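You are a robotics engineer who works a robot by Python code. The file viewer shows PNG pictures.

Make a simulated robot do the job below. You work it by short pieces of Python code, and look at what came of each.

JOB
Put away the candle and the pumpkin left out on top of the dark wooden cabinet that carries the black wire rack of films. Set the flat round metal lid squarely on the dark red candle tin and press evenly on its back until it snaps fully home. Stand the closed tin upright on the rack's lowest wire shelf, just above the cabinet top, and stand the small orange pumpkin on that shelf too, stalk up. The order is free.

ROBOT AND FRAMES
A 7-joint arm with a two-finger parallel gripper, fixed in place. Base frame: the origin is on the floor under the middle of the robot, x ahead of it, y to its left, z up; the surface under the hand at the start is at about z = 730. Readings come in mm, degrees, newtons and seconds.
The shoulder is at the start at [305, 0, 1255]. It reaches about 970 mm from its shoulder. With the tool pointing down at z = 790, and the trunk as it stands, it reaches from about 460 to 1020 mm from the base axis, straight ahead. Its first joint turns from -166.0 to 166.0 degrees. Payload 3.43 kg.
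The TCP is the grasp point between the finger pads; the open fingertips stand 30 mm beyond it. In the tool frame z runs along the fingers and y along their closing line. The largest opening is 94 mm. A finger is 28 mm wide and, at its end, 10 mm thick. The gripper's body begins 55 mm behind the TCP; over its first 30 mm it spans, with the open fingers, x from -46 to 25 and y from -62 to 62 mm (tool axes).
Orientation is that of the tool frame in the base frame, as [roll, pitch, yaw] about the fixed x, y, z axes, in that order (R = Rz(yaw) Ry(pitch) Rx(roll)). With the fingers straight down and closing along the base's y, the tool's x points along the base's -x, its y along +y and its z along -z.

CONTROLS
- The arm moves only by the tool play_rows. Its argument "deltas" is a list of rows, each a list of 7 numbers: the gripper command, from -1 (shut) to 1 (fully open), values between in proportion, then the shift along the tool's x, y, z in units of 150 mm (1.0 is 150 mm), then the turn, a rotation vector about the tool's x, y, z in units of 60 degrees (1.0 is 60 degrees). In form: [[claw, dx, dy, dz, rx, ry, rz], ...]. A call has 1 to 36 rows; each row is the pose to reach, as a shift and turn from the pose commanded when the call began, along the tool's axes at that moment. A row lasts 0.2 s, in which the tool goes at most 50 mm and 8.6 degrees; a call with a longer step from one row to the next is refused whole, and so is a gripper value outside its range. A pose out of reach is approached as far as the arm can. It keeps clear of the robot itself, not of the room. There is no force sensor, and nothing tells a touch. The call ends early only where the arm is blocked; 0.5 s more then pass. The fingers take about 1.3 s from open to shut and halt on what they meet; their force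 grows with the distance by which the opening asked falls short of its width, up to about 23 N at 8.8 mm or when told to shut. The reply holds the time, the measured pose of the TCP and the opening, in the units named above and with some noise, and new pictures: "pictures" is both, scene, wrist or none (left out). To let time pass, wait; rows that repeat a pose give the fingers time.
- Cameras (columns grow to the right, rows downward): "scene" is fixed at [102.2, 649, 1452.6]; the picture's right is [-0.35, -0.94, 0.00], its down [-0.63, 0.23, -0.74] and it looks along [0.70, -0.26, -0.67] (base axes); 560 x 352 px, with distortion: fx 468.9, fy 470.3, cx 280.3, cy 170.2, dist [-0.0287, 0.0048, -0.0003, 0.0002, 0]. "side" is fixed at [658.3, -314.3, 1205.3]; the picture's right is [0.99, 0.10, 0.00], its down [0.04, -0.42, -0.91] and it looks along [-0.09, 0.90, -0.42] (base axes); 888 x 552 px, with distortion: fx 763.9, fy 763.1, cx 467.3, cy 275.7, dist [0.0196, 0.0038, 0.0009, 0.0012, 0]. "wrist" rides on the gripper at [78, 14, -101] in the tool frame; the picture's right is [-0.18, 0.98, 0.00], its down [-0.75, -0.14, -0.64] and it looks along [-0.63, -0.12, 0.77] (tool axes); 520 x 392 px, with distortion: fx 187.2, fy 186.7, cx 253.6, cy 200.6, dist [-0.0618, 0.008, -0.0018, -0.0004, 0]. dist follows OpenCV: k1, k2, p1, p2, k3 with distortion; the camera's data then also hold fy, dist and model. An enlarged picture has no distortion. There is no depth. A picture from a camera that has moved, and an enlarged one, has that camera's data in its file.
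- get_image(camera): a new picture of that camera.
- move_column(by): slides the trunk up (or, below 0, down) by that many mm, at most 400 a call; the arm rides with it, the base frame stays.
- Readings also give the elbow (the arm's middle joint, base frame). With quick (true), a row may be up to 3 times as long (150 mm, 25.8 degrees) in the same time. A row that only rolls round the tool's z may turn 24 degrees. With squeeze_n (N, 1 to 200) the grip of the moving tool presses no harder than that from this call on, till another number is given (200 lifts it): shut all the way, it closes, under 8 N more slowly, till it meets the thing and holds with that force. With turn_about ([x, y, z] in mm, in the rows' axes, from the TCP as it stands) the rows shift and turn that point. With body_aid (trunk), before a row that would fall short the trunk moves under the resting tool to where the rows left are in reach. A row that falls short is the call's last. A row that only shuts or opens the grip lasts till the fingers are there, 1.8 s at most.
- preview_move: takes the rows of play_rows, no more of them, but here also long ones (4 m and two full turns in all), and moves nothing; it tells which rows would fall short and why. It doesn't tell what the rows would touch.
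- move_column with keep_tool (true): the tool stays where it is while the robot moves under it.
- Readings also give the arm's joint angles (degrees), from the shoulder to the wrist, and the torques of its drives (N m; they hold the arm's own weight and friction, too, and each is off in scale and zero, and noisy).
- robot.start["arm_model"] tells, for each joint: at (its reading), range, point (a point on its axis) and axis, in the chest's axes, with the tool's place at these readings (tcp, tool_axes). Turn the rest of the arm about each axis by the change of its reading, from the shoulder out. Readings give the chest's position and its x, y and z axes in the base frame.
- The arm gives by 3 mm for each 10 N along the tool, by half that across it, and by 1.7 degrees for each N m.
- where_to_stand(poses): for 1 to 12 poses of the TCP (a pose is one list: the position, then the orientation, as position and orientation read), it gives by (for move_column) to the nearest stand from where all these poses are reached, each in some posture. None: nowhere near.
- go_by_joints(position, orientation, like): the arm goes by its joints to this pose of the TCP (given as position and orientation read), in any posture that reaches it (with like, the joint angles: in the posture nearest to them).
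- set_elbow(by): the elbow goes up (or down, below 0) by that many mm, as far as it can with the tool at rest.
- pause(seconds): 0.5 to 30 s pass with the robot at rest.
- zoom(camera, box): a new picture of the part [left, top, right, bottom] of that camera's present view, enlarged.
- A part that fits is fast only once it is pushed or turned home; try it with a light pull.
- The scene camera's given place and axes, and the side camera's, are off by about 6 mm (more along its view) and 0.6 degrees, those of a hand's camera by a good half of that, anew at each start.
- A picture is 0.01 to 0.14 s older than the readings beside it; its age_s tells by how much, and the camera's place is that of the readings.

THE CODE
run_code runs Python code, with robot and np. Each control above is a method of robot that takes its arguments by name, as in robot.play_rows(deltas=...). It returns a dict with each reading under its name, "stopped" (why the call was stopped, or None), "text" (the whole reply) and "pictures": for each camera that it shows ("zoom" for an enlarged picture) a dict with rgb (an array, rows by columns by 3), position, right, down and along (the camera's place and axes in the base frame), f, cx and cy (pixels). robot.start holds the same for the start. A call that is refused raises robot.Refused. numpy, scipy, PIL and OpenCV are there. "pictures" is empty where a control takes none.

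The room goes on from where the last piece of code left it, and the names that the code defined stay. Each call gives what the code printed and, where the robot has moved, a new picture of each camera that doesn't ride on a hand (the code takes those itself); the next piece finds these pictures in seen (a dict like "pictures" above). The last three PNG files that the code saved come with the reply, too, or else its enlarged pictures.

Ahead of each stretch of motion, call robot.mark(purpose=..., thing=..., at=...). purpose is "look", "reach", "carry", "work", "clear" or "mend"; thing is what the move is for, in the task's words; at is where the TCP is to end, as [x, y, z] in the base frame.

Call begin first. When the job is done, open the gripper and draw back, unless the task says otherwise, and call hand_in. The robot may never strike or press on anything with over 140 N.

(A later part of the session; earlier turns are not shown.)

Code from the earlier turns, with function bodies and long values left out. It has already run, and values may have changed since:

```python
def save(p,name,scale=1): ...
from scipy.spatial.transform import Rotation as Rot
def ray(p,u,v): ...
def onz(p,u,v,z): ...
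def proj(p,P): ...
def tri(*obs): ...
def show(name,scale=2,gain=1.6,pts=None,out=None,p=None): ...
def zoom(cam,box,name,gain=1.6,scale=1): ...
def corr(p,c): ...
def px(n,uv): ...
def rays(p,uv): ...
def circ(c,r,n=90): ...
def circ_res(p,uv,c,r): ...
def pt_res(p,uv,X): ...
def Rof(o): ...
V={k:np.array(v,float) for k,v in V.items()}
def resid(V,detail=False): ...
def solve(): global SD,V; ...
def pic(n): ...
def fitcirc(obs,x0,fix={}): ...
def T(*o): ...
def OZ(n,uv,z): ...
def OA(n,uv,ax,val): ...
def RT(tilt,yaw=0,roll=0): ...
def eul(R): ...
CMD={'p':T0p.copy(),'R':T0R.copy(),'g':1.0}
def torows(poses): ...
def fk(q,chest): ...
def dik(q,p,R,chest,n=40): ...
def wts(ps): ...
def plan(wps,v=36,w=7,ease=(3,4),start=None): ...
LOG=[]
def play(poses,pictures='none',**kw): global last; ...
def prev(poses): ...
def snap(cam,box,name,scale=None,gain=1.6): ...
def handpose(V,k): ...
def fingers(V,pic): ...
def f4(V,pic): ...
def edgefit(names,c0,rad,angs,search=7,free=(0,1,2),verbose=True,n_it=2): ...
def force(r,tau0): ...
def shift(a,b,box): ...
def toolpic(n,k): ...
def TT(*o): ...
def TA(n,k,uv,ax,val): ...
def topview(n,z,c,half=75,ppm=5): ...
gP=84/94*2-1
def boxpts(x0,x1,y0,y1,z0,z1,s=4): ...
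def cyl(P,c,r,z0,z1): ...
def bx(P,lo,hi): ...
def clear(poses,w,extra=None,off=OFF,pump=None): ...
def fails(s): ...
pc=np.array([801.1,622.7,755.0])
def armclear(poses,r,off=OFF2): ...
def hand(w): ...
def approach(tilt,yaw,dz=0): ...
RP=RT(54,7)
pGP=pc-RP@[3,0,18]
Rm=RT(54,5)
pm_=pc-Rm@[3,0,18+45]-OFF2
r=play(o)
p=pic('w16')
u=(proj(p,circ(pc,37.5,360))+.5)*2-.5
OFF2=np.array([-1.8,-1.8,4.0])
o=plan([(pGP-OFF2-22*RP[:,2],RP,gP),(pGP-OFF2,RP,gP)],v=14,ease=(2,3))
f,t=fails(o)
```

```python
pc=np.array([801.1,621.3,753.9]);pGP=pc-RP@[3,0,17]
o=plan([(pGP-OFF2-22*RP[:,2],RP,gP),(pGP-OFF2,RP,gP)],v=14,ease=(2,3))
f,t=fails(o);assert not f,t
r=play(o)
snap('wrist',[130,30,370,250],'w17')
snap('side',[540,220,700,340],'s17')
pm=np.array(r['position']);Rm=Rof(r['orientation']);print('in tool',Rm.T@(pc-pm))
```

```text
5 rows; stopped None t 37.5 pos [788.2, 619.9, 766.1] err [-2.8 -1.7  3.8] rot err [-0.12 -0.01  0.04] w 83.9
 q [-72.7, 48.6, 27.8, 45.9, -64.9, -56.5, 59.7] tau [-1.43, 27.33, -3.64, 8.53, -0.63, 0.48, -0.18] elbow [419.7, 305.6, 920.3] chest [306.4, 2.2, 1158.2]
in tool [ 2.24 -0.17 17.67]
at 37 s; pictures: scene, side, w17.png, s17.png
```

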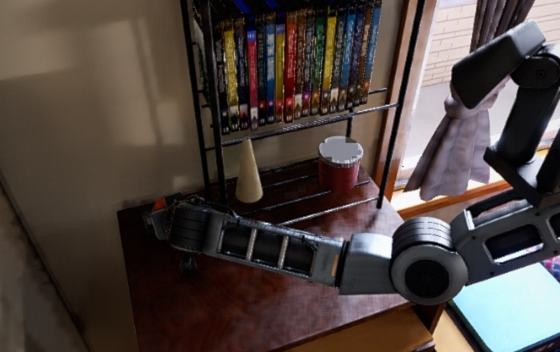

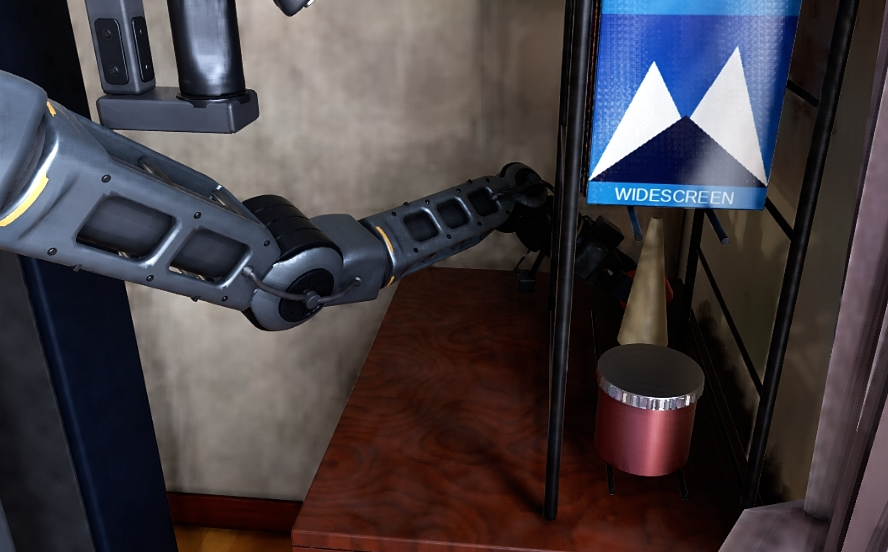

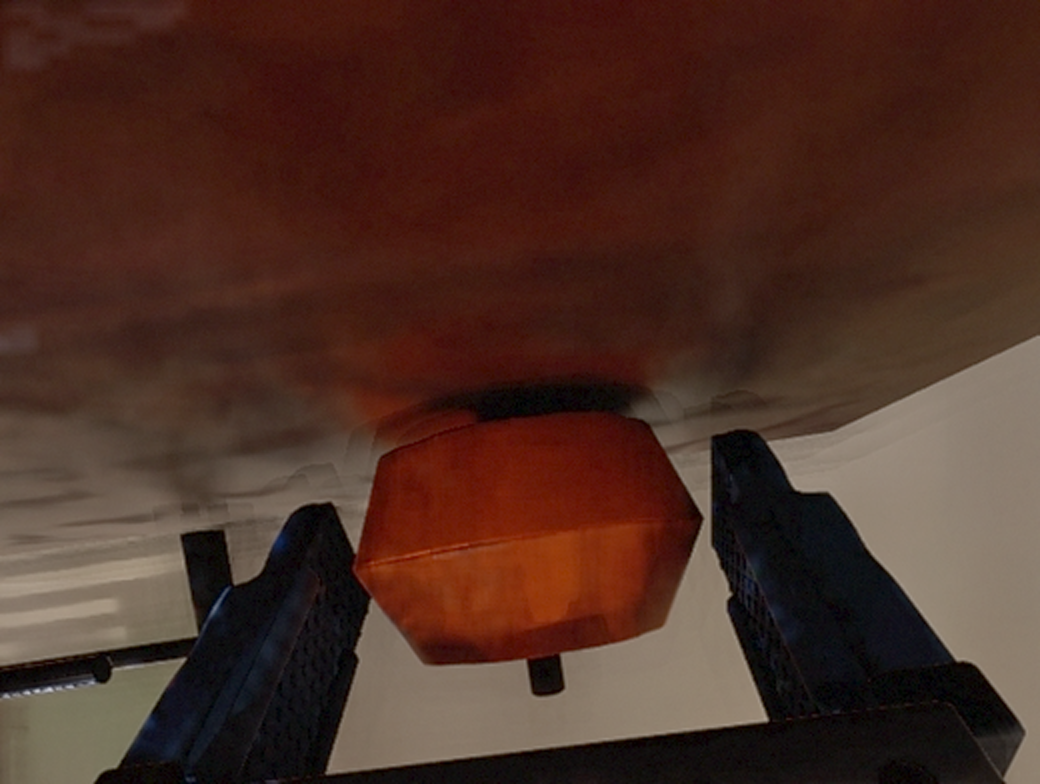

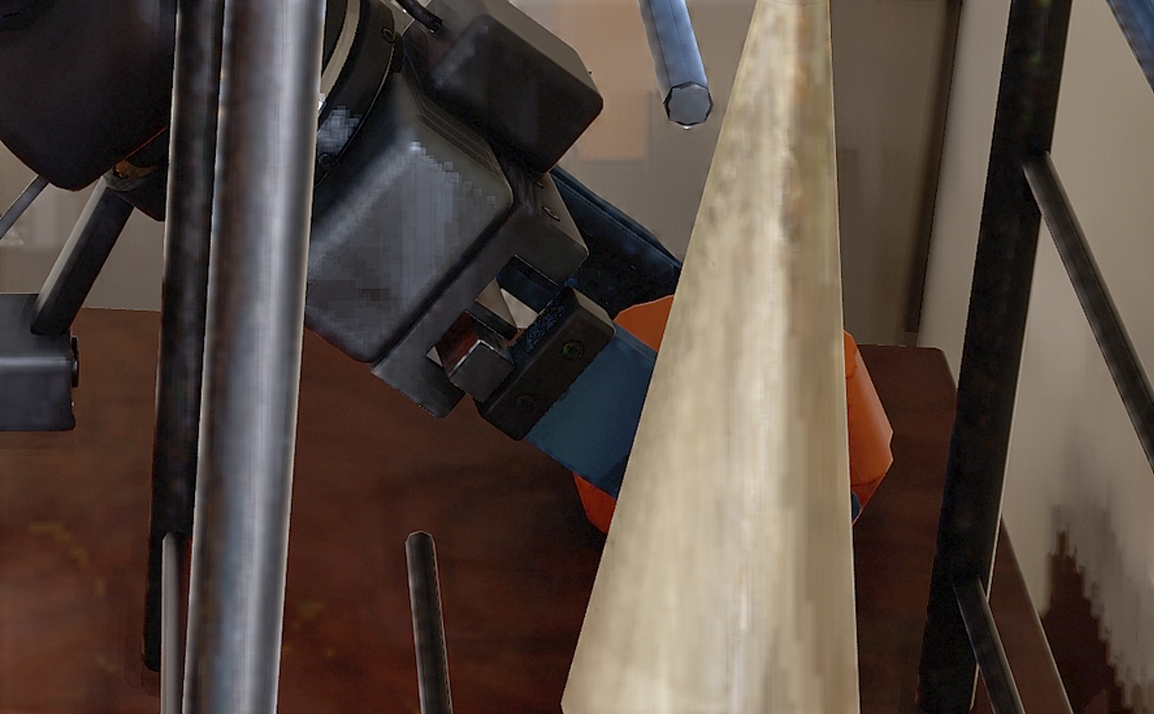

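```python
r=play([(CMD['p'].copy(),RP,-1)])
snap('wrist',[130,30,370,250],'w18',gain=2)
pHold=np.array(r['position']);RHold=Rof(r['orientation']);cHold=CMD['p'].copy()
```

```text
1 rows; stopped None t 39.0 pos [787.9, 619.7, 765.8] err [-3.1 -1.9  3.5] rot err [ 0.19 -0.08  0.14] w 66.9
 q [-72.7, 48.5, 27.8, 46.1, -64.8, -56.5, 59.8] tau [-2.22, 27.39, -4.17, 8.47, -0.47, 0.35, -0.1] elbow [418.3, 307.7, 918.3] chest [306.4, 2.1, 1158.2]
at 39 s; pictures: scene, side, w18.png
```

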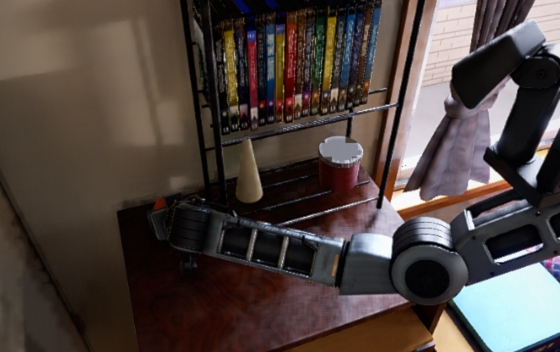

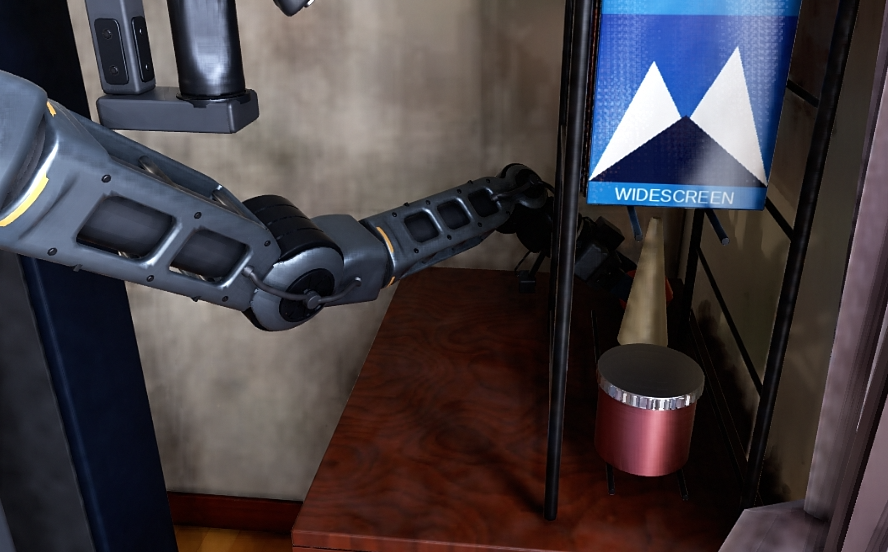

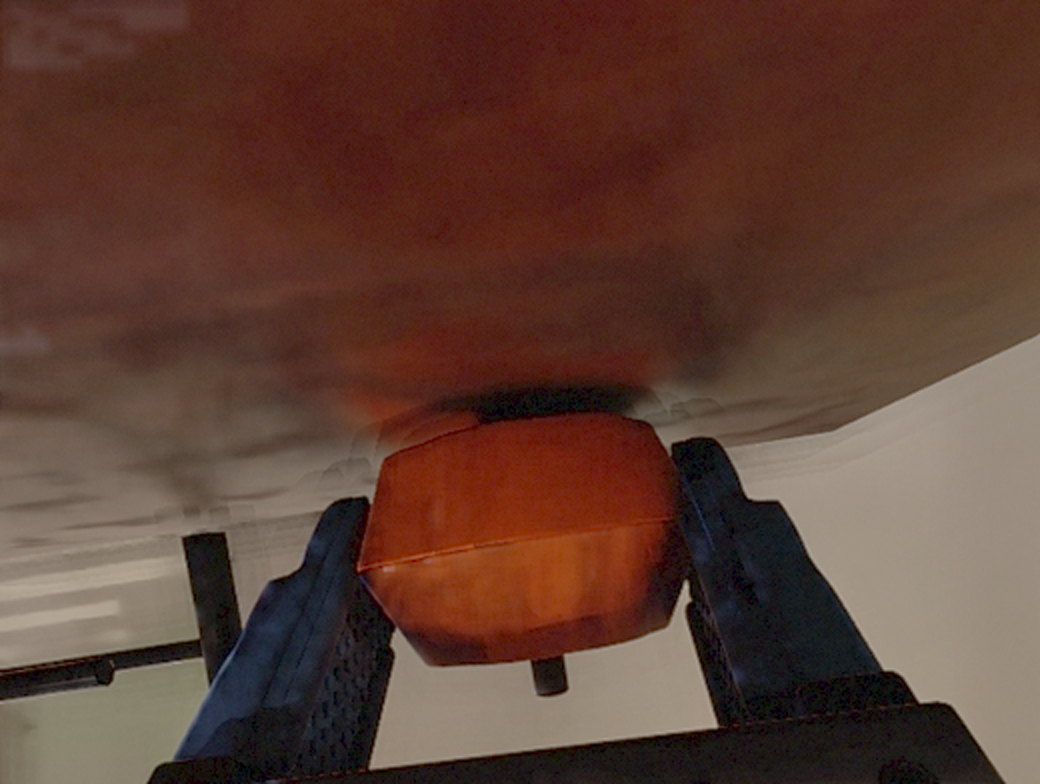

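```python
inT=RHold.T@(np.array([801.1,621.6,753.9])-pHold);print(inT)
OFF3=np.array([-0.8,0,2.3])
def at(cen,yaw,off): 
    R_=RT(54,yaw);return (np.array(cen,float)-R_@inT-off,R_,-1)
zc=753.9+40.1+0.6   # centre height when standing on the shelf
Oh=pHold-cHold
wps=[at([790,621,772],6.5,Oh),at([735,616,788],1,Oh),at([655,603,800],-5,Oh),at([612,540,808],-8,OFF3),at([610,440,810],-9,OFF3),at([650,383,810],-6,OFF3),at([715,373,809],-2,OFF3),at([752,372,806],0,OFF3),at([757,372,zc+4],0,OFF3)]
o=plan(wps,v=30,ease=(3,5))
t_=np.linspace(0,2*np.pi,30,endpoint=False)
pk=np.vstack([np.c_[rr*np.cos(t_),rr*np.sin(t_),0*t_+z] for rr,z in((28,-24.5),(38,0),(28,21))])@RHold+inT
clear(o[:7],67,off=Oh,extra=pk);clear(o[7:],67,off=OFF3,extra=pk);print(armclear(o,r,OFF3))
fin=at([757,372,zc],0,OFF3)
back=[(fin[0]+[-x,0,x*.3],fin[1],0.66) for x in(0,20,45,80,120,150)]
clear(back,78,off=OFF3)
f,t=fails(o+[fin]+back);print(len(o),t)
for p,R,g in o:print((p+OFF3+R@inT).round(0),end=' ')
```

```text
[ 1.82  0.21 17.78]
{'postL': (18.1, 0), 'postR': (340.6, 6), 'shelf': (31.4, 5), 'upper': (96.5, 1), 'top': (8.2, 0), 'tin': (252.7, 0), 'cone': (82.2, 0)}
{'postL': (23.6, 0), 'postR': (111.8, 13), 'shelf': (3.8, 13), 'upper': (66.2, 12), 'top': (44.0, 13), 'tin': (15.7, 13), 'cone': (19.2, 13)}
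('wrist/post 26 forearm/post 32 upper 60 top 34', array([-87.,  17.,  40., 107., -46., -77.,  36.]))
{'postL': (101.6, 1), 'postR': (106.8, 1), 'shelf': (7.4, 0), 'upper': (72.1, 0), 'top': (47.6, 0), 'tin': (10.3, 0), 'cone': (13.4, 0)}
21 every row is in reach
[799. 623. 762.] [785. 622. 775.] [757. 620. 783.] [729. 617. 788.] [700. 614. 793.] [671. 609. 797.] [645. 597. 801.] [625. 575. 805.] [613. 548. 808.] [611. 519. 809.] [610. 490. 809.] [610. 460. 810.] [611. 431. 810.] [624. 405. 810.] [645. 385. 810.] [673. 377. 810.] [703. 374. 809.] [726. 373. 809.] [744. 372. 807.] [754. 372. 804.] [757. 372. 799.]
at 39 s; pictures: scene, side
```

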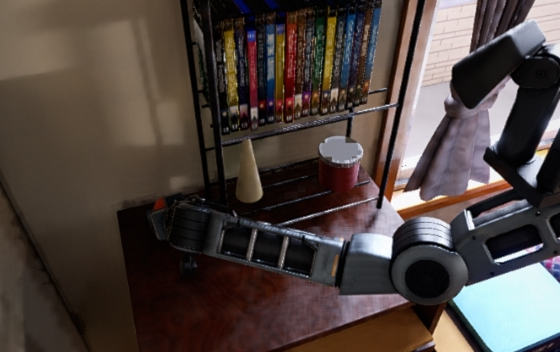

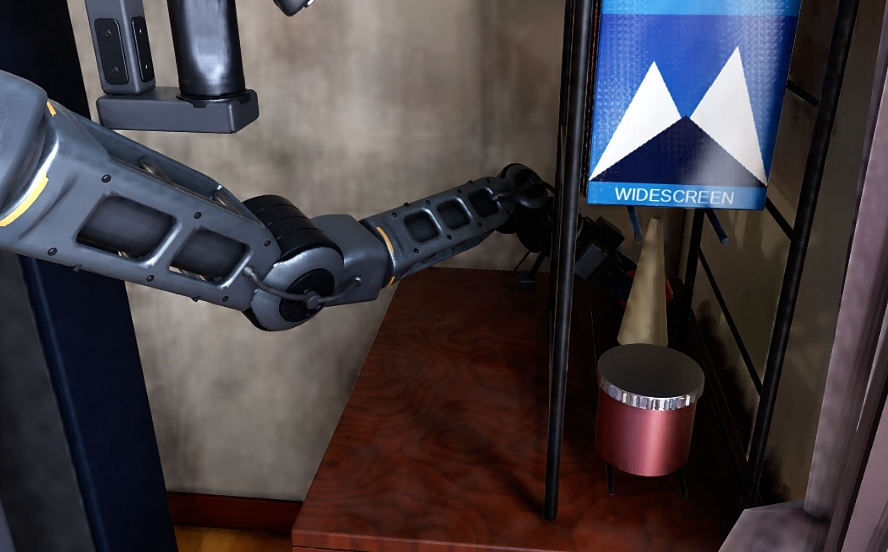

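```python
w1=wps[:5]+[at([640,385,810],-6,OFF3),at([672,374,810],-4,OFF3)]
o=plan(w1,v=30,ease=(3,3))
clear(o[:7],67,off=Oh,extra=pk);clear(o[7:],67,off=OFF3,extra=pk)
f,t=fails(o);assert not f,t
robot.mark(purpose='carry',thing='small orange pumpkin',at=(fin[0]+OFF3).round(1).tolist())
r=play(o)
snap('wrist',[130,30,370,250],'w19',gain=2)
snap('side',[470,260,730,480],'s19')
```

```text
{'postL': (18.1, 0), 'postR': (340.1, 6), 'shelf': (31.5, 5), 'upper': (96.5, 1), 'top': (8.2, 0), 'tin': (252.7, 0), 'cone': (82.2, 0)}
{'postL': (23.5, 0), 'postR': (117.1, 9), 'shelf': (15.2, 8), 'upper': (98.6, 9), 'top': (50.4, 0), 'tin': (52.6, 9), 'cone': (72.3, 9)}
17 rows; stopped None t 42.8 pos [658.6, 373.3, 824.1] err [-0.9 -1.4  4.5] rot err [-0.01 -0.1  -0.3 ] w 66.9
 q [-92.6, 12.4, 32.4, 114.7, -52.7, -90.4, 45.5] tau [-1.47, 13.13, -2.09, 8.16, -0.92, 0.76, -0.1] elbow [321.3, 119.7, 774.7] chest [306.9, 1.1, 1158.8]
at 43 s; pictures: scene, side, w19.png, s19.png
```

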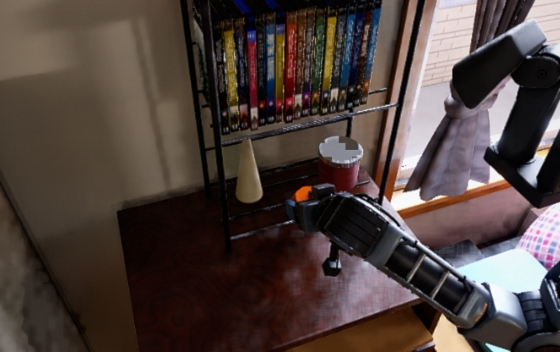

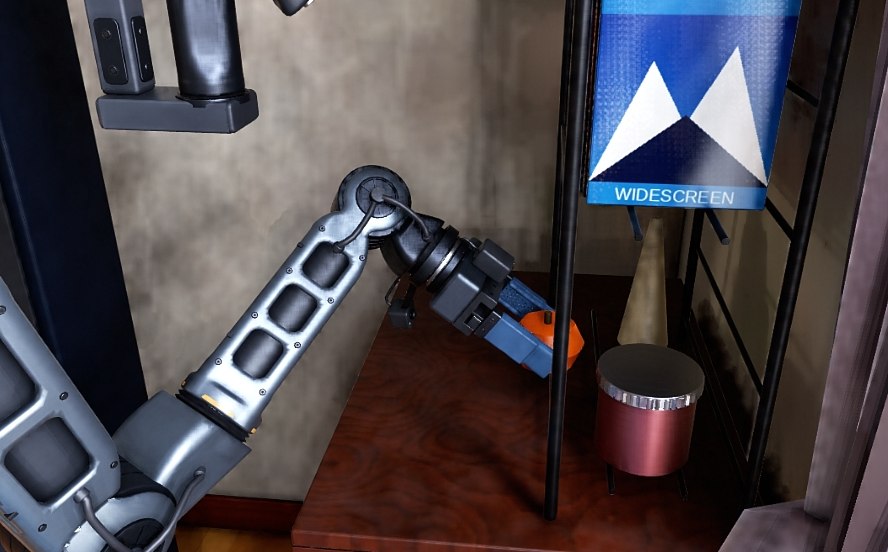

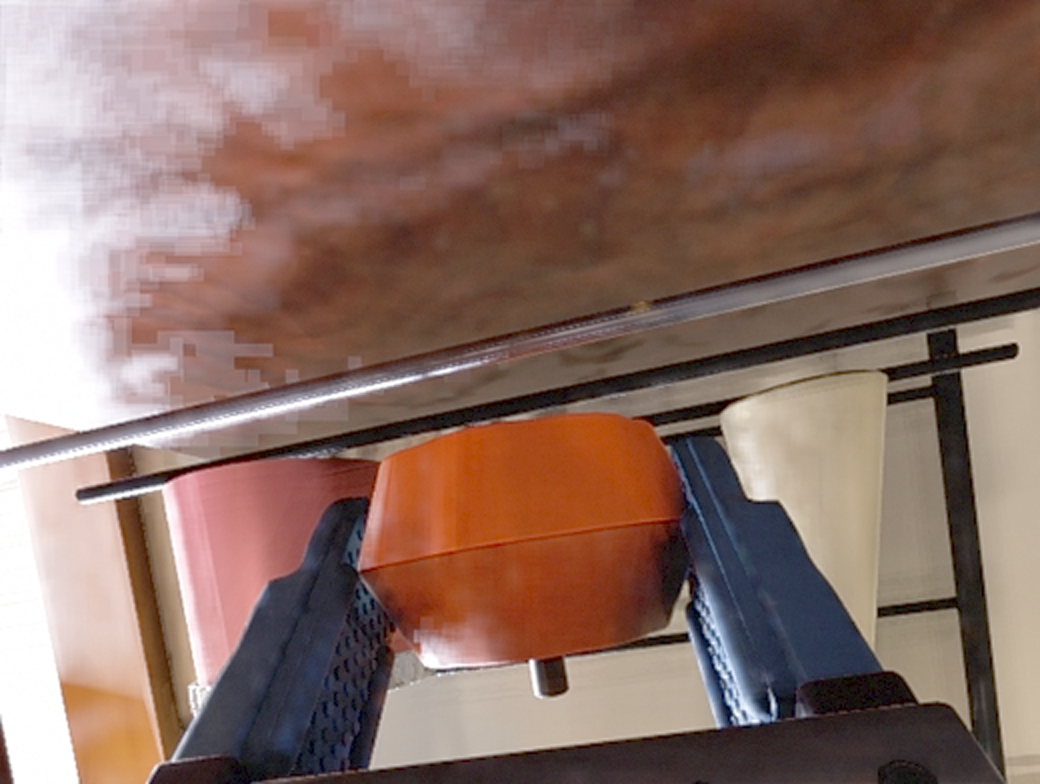

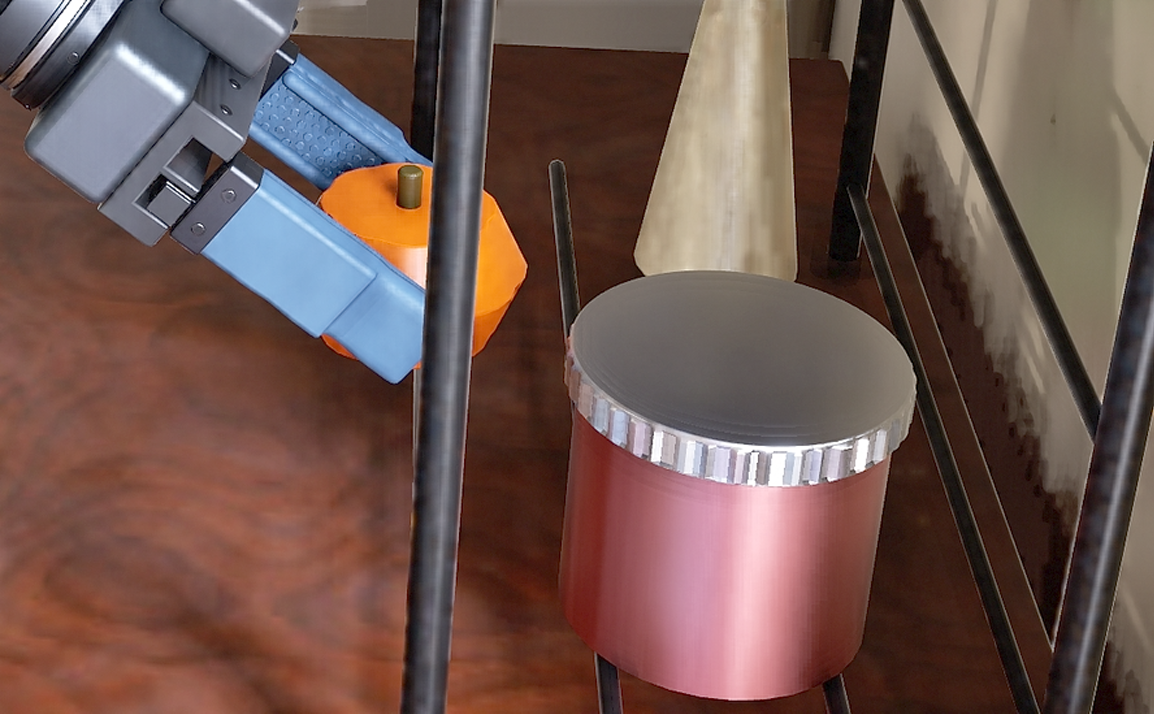

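```python
OFF3=np.array([-0.9,-1.2,4.0])
fin=at([759,372.5,zc],0,OFF3)
o=plan([at([725,372.5,809],-1.5,OFF3),at([754,372.5,805],0,OFF3),at([759,372.5,zc+3.5],0,OFF3)],v=22,ease=(2,4))
o+=[at([759,372.5,zc+1],0,OFF3),at([759,372.5,zc-1.5],0,OFF3)]
clear(o,67,off=OFF3,extra=pk);print(armclear(o,r,OFF3))
q=np.array(r['joint angles']);ch=np.array(r['chest position'])
q,pts,e=dik(q,fin[0]+OFF3,fin[1],ch);S=pts[1];Wp=pts[5];E=pts[3];ax=(Wp-S)/np.linalg.norm(Wp-S)
for a in(-30,-20,-10,0,10,20):
    E2=S+Rot.from_rotvec(ax*np.radians(a)).apply(E-S)
    L=E2+np.outer(np.linspace(0,1,30),Wp-E2)
    print(a,E2.round(0),'elbow centre to cabinet',round(bx(E2[None],[460,171,0],[866,728,730])),'forearm line',round(bx(L,[460,171,0],[866,728,730])))
print(fails(o)[1])
```

```text
{'postL': (104.8, 2), 'postR': (112.3, 8), 'shelf': (-1.7, 8), 'upper': (66.1, 5), 'top': (38.5, 8), 'tin': (16.0, 6), 'cone': (17.4, 8)}
('wrist/post 130 forearm/post 186 upper 59 top 29', array([-84.,  16.,  36., 106., -46., -77.,  38.]))
-30 [464.  60. 793.] elbow centre to cabinet 127 forearm line 102
-20 [423.  84. 782.] elbow centre to cabinet 108 forearm line 86
-10 [383. 111. 779.] elbow centre to cabinet 109 forearm line 87
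0 [345. 142. 783.] elbow centre to cabinet 130 forearm line 106
10 [311. 174. 795.] elbow centre to cabinet 163 forearm line 124
20 [281. 208. 814.] elbow centre to cabinet 198 forearm line 142
every row is in reach
at 43 s; pictures: scene, side
```

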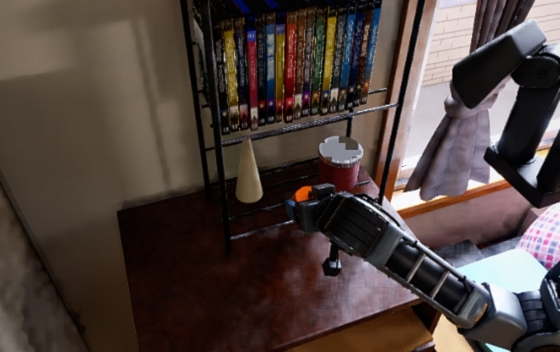

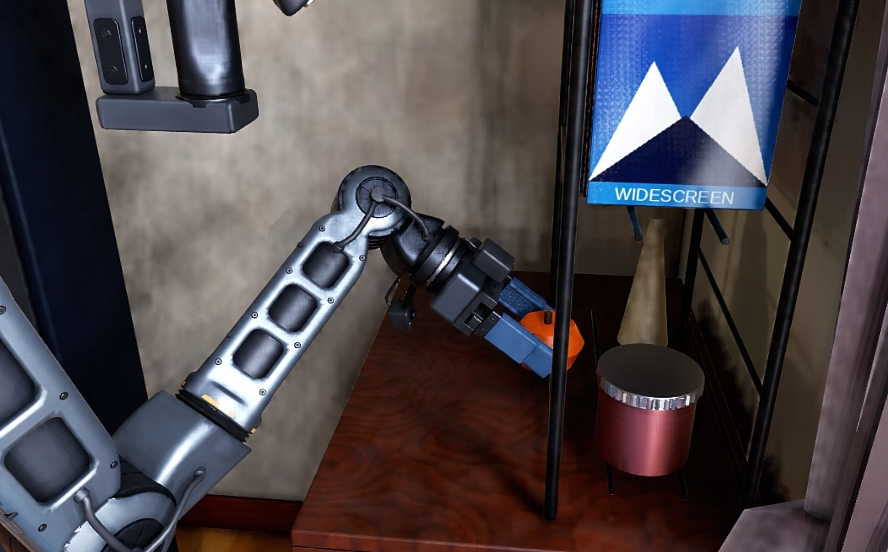

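```python
r=play(o)
snap('wrist',[130,30,370,250],'w20',gain=2)
snap('side',[540,270,740,430],'s20')
snap('scene',[225,130,365,240],'c20')
pm=np.array(r['position']);Rm=Rof(r['orientation']);print('centre by hand',pm+Rm@inT)
```

```text
9 rows; stopped None t 45.0 pos [745.5, 372.2, 806.3] err [-1.1 -1.3  5.3] rot err [ 0.29 -0.1   0.1 ] w 66.8
 q [-84.2, 16.5, 36.7, 107.0, -45.6, -76.9, 37.5] tau [-2.08, 14.15, -3.07, 6.85, -0.31, 0.16, 0.0] elbow [343.0, 139.8, 784.3] chest [306.9, 1.1, 1159.3]
centre by hand [758.83 372.49 794.4 ]
at 45 s; pictures: scene, side, w20.png, s20.png, c20.png
```

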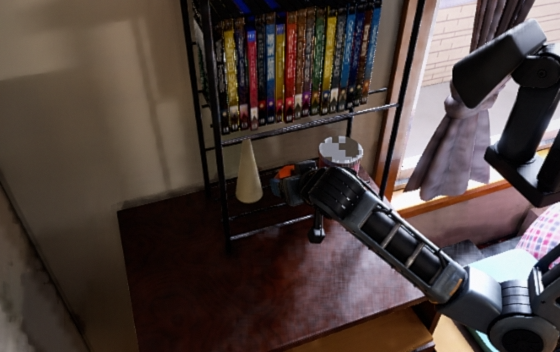

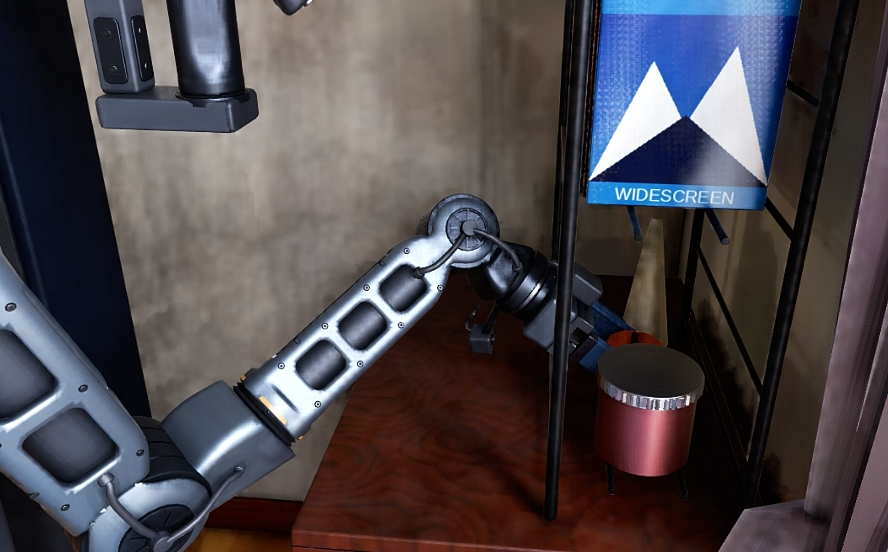

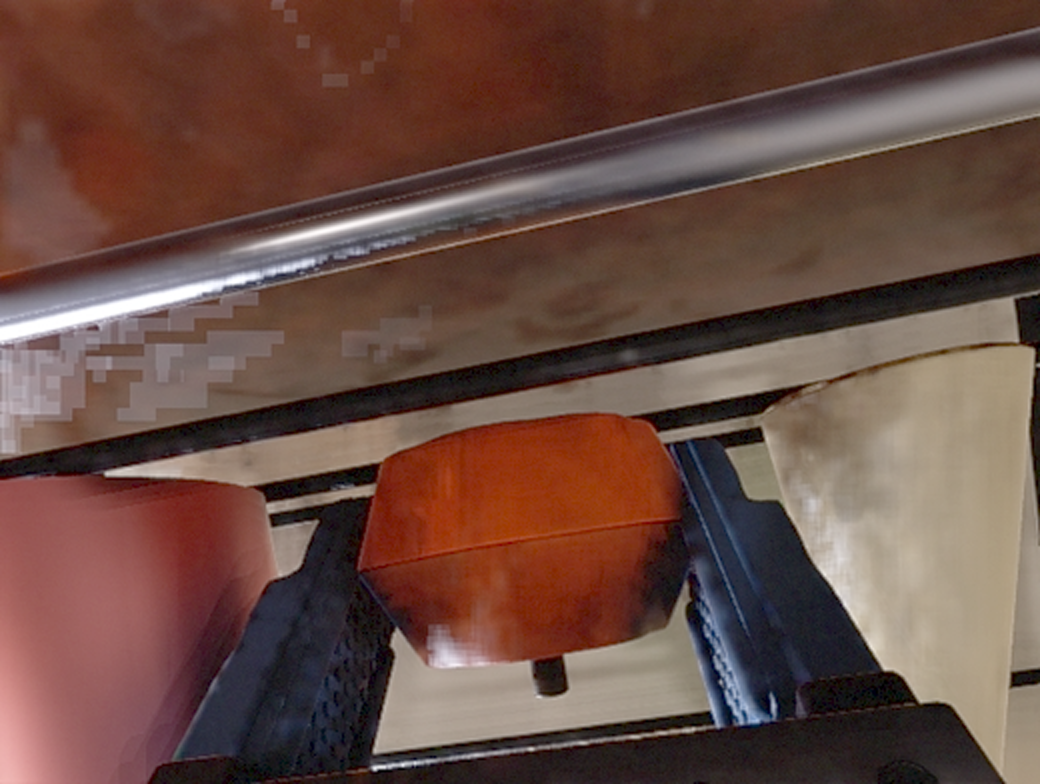

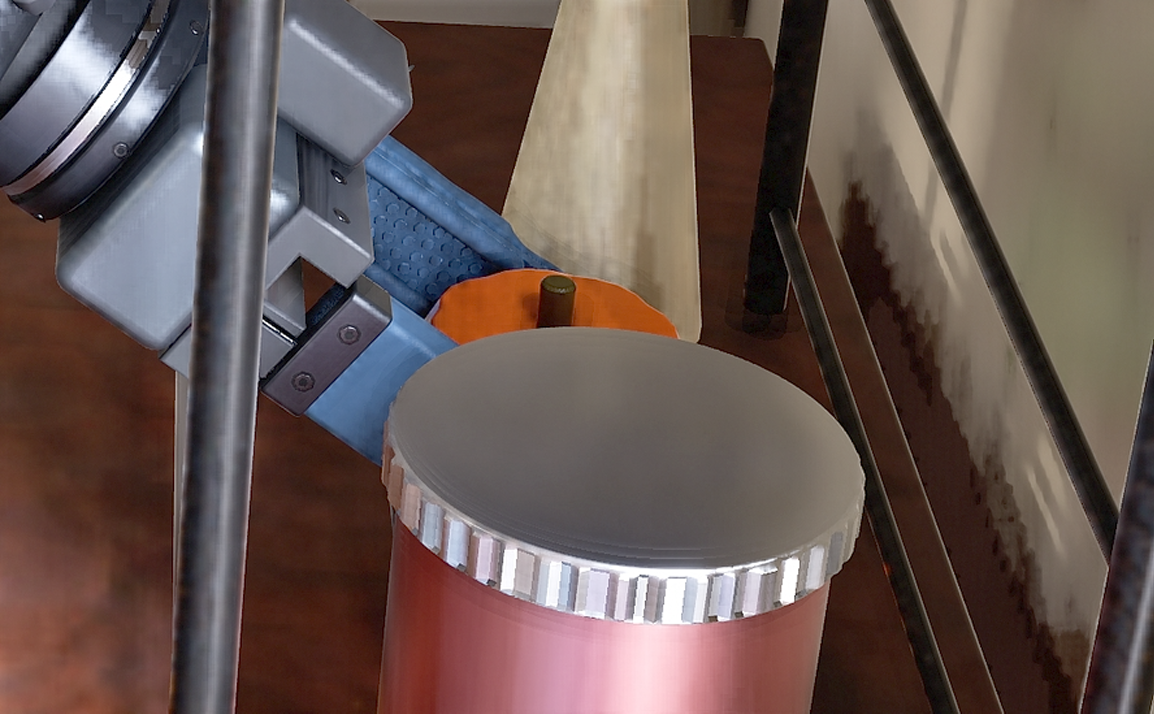

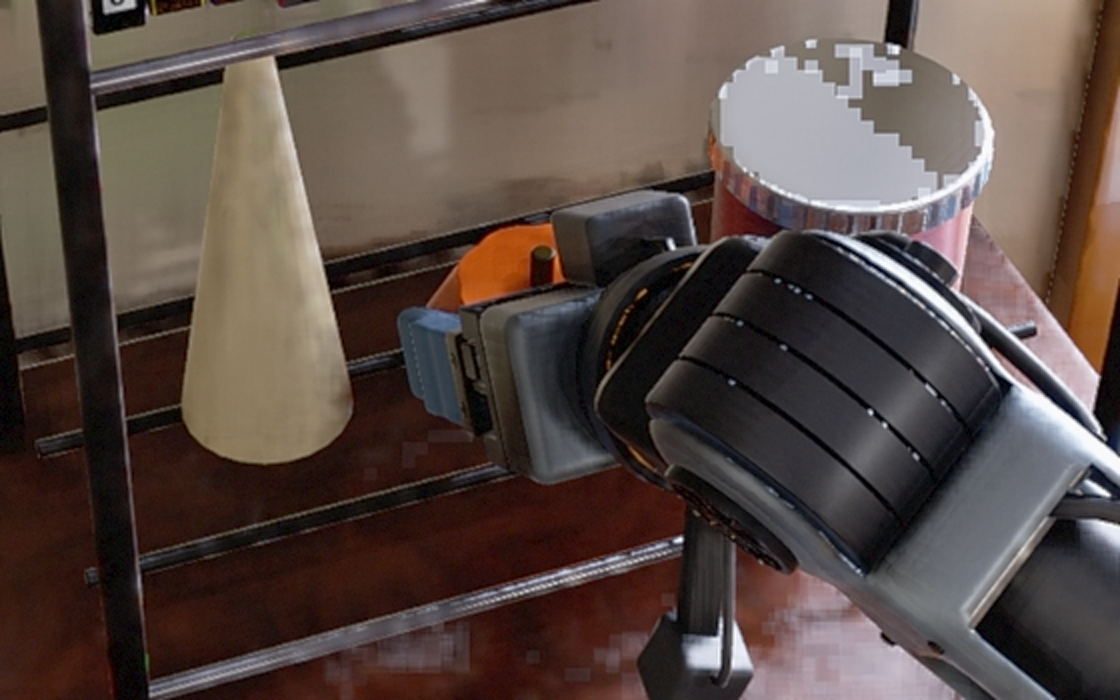

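```python
print('stalk',T(('s20',(557,284)),('c20',(543,253))),'expected z',787.55+40.1)
print(force(r,np.array(LOG[-2]['joint torques'])))
```

```text
stalk (array([759. , 372.5, 827.5]), [0.3, 0.3]) expected z 827.65
(array([ 2.9, -0.9,  1.6]), array([ 0.86,  1.46, -0.08, -0.44,  0.03, -0.16,  0.09]))
at 45 s; pictures: none, as the robot has not moved
```

```python
gR=82/94*2-1
c=CMD['p'].copy();RF=CMD['R']
back=plan([(c+[-45,0,12],RF,gR),(c+[-105,2,35],RF,gR),(c+[-165,12,75],RT(50,-3),1)],v=32,ease=(4,3),start=(c,RF,gR))
clear([(c,RF,gR)]+back[:4],82,off=OFF3);clear(back[4:],94,off=OFF3);print(armclear(back,r,OFF3),[round(g,2) for _,_,g in back],fails(back)[1])
robot.mark(purpose='clear',thing='small orange pumpkin',at=(back[-1][0]+OFF3).round(1).tolist())
r=play([(c,RF,gR)])
snap('wrist',[130,30,370,250],'w21',gain=2)
snap('side',[540,270,740,430],'s21')
print(shift('s20','s21',(525,270,640,322)))
```

```text
{'postL': (99.1, 1), 'postR': (105.3, 3), 'shelf': (5.9, 0), 'upper': (72.2, 0), 'top': (46.1, 0), 'tin': (8.6, 0), 'cone': (10.2, 0)}
{'postL': (95.0, 0), 'postR': (103.8, 0), 'shelf': (36.9, 0), 'upper': (93.3, 0), 'top': (76.1, 0), 'tin': (46.8, 0), 'cone': (78.0, 0)}
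('wrist/post 135 forearm/post 191 upper 66 top 32', array([ -99.,   16.,   29.,  122.,  -57., -104.,   41.])) [0.74, 0.74, 0.74, 0.74, 0.74, 0.76, 0.86, 0.95, 1.0] every row is in reach
1 rows; stopped None t 45.9 pos [744.8, 371.7, 804.7] err [-1.8 -1.8  3.7] rot err [ 0.18 -0.1   0.14] w 81.7
 q [-84.2, 16.4, 36.7, 106.9, -45.7, -76.9, 37.5] tau [-2.2, 14.6, -3.14, 8.07, -0.68, 0.6, -0.08] elbow [343.0, 139.8, 784.3] chest [307.0, 1.1, 1159.2]
(array([-0.47,  0.46]), 0.972)
at 46 s; pictures: scene, side, w21.png, s21.png
```

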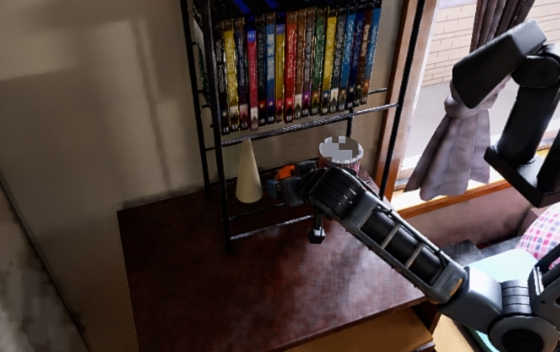

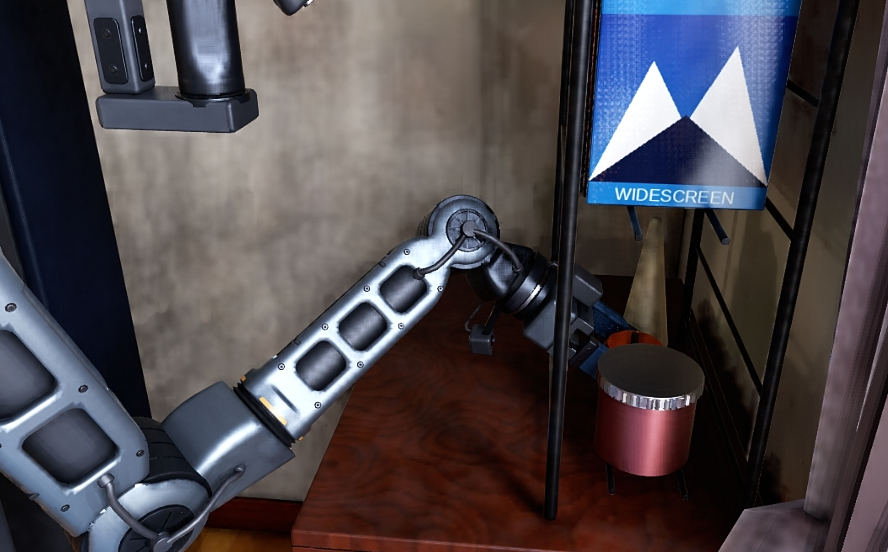

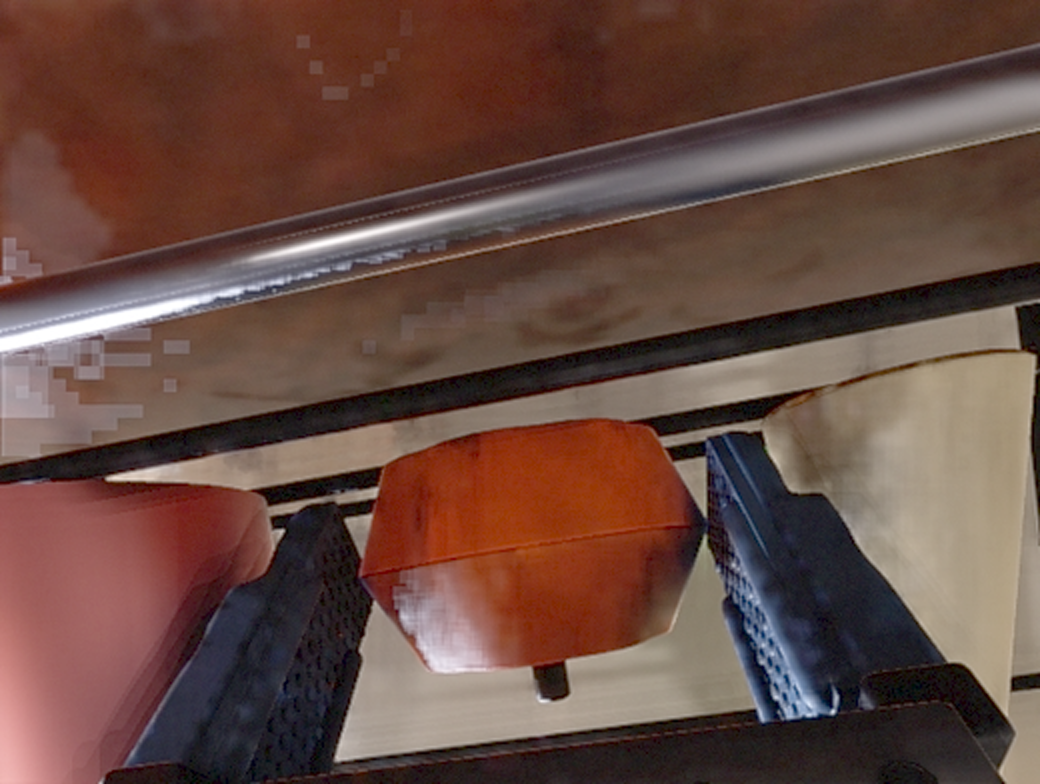

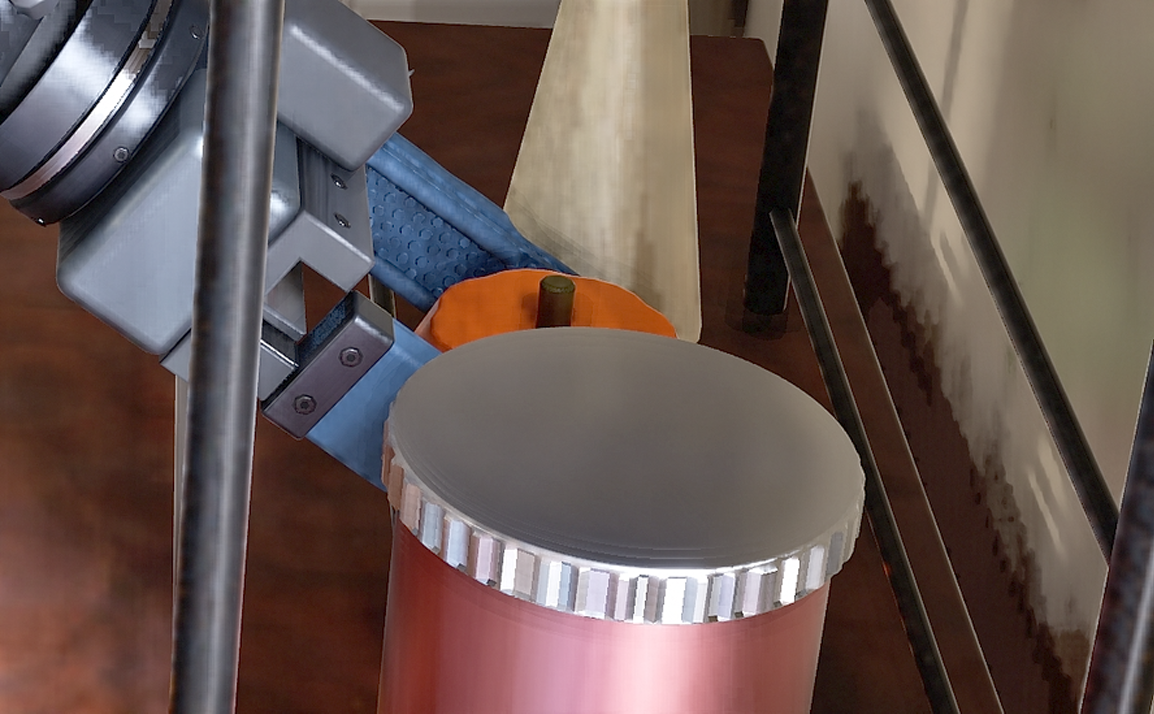

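```python
r=play(back)
snap('wrist',[110,40,400,260],'w22',gain=1.8)
snap('side',[540,200,790,510],'s22')
snap('scene',[200,115,400,260],'c22')
l=edgefit(['s22','c22'],[759,266.4,851.2],V['lid'][3],{'s22':[(20,160)],'c22':[(-70,60)]})
b=edgefit(['s22'],[759,266.4,770.1],V['tin'][3],{'s22':[(195,335)]},free=(0,1))
print('closed height',l[2]-770.1)
```

```text
9 rows; stopped None t 48.3 pos [581.3, 384.5, 880.7] err [-0.3 -1.   4.7] rot err [0.07 0.2  0.08] w 94.0
 q [-98.9, 15.9, 29.5, 122.7, -56.8, -104.0, 40.5] tau [-0.46, 13.37, -2.64, 6.31, -0.64, 0.56, -0.13] elbow [300.9, 143.3, 780.3] chest [306.8, 1.1, 1159.2]
[759.19 266.44 851.31] mad 0.16
[759.12 266.45 770.1 ] mad 0.07
closed height 81.21084989882172
at 48 s; pictures: scene, side, w22.png, s22.png, c22.png
```

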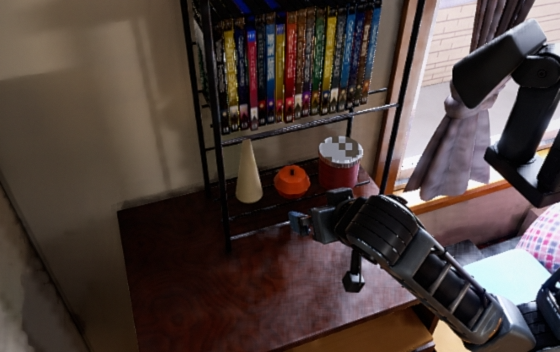

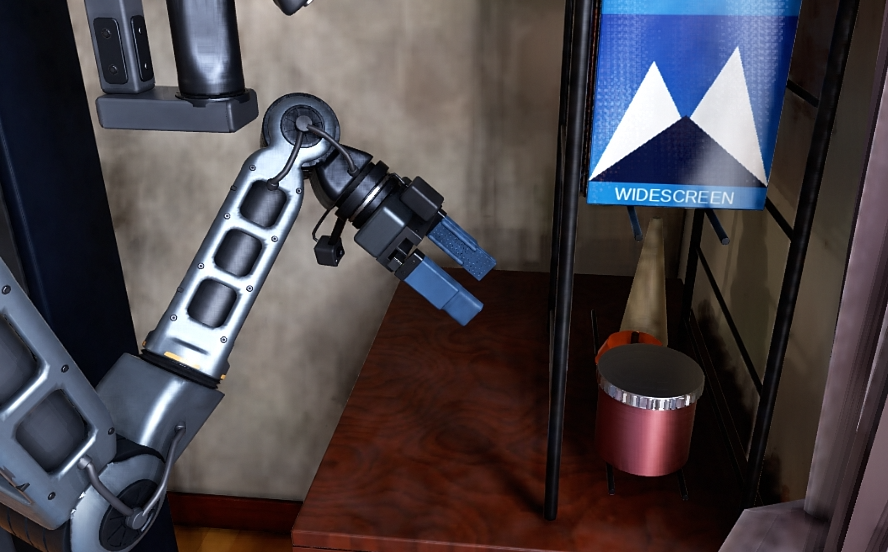

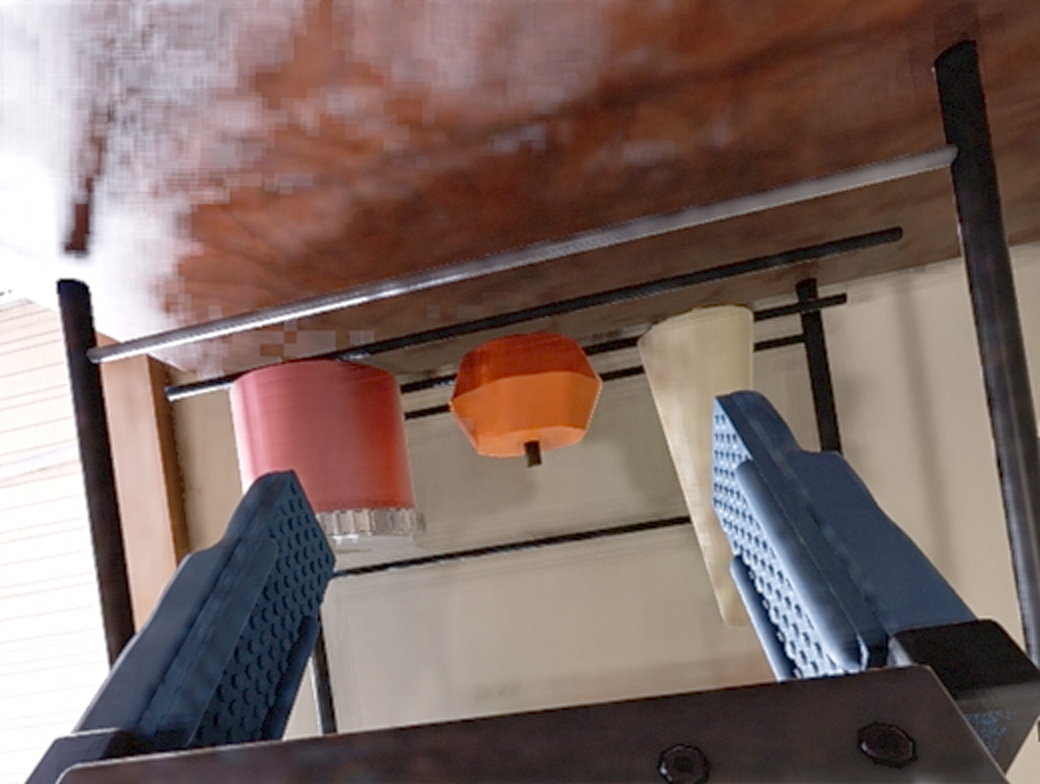

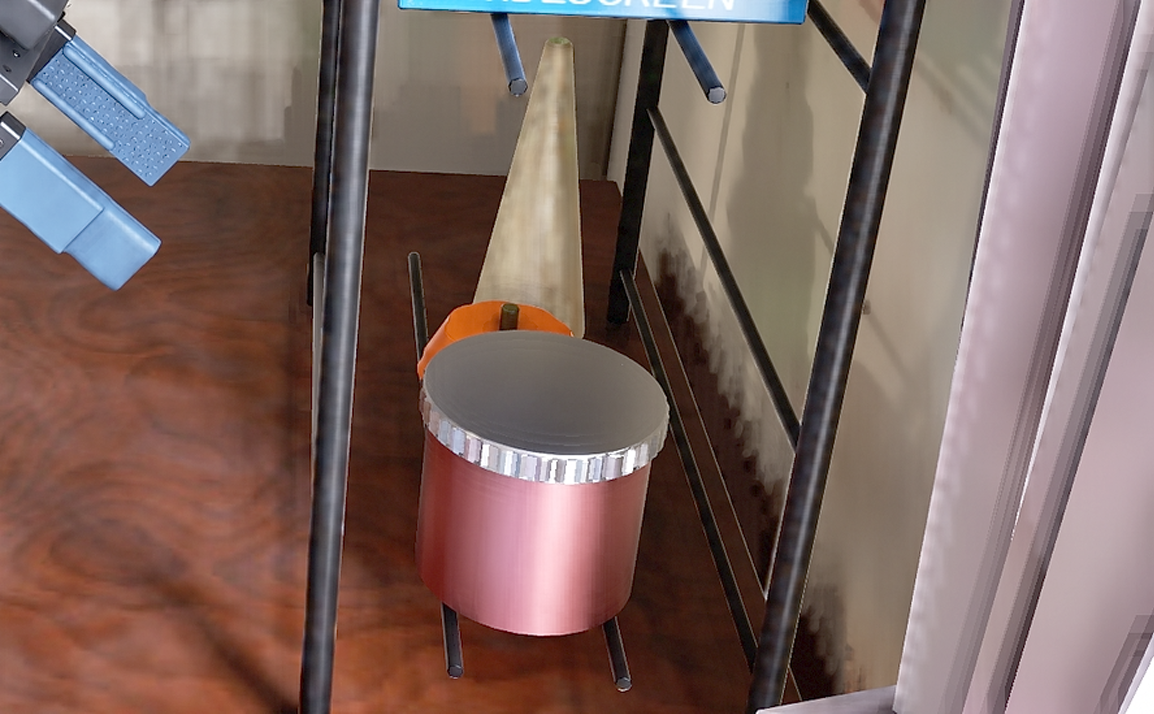

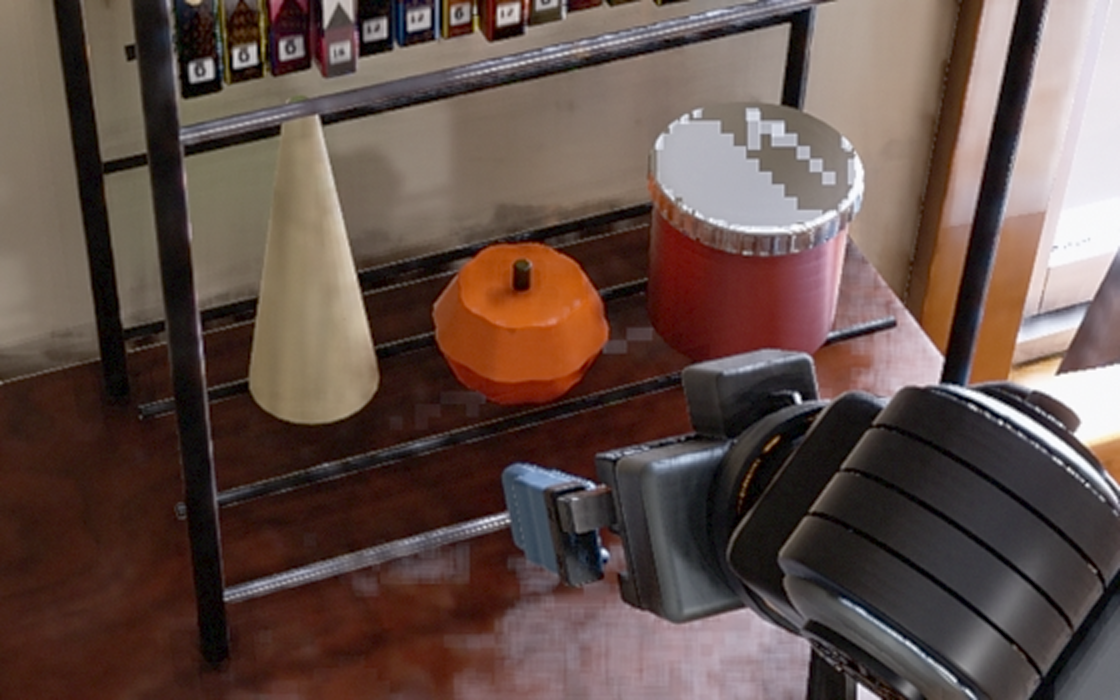

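Request:
hand_in()

```text
Handed in.
```

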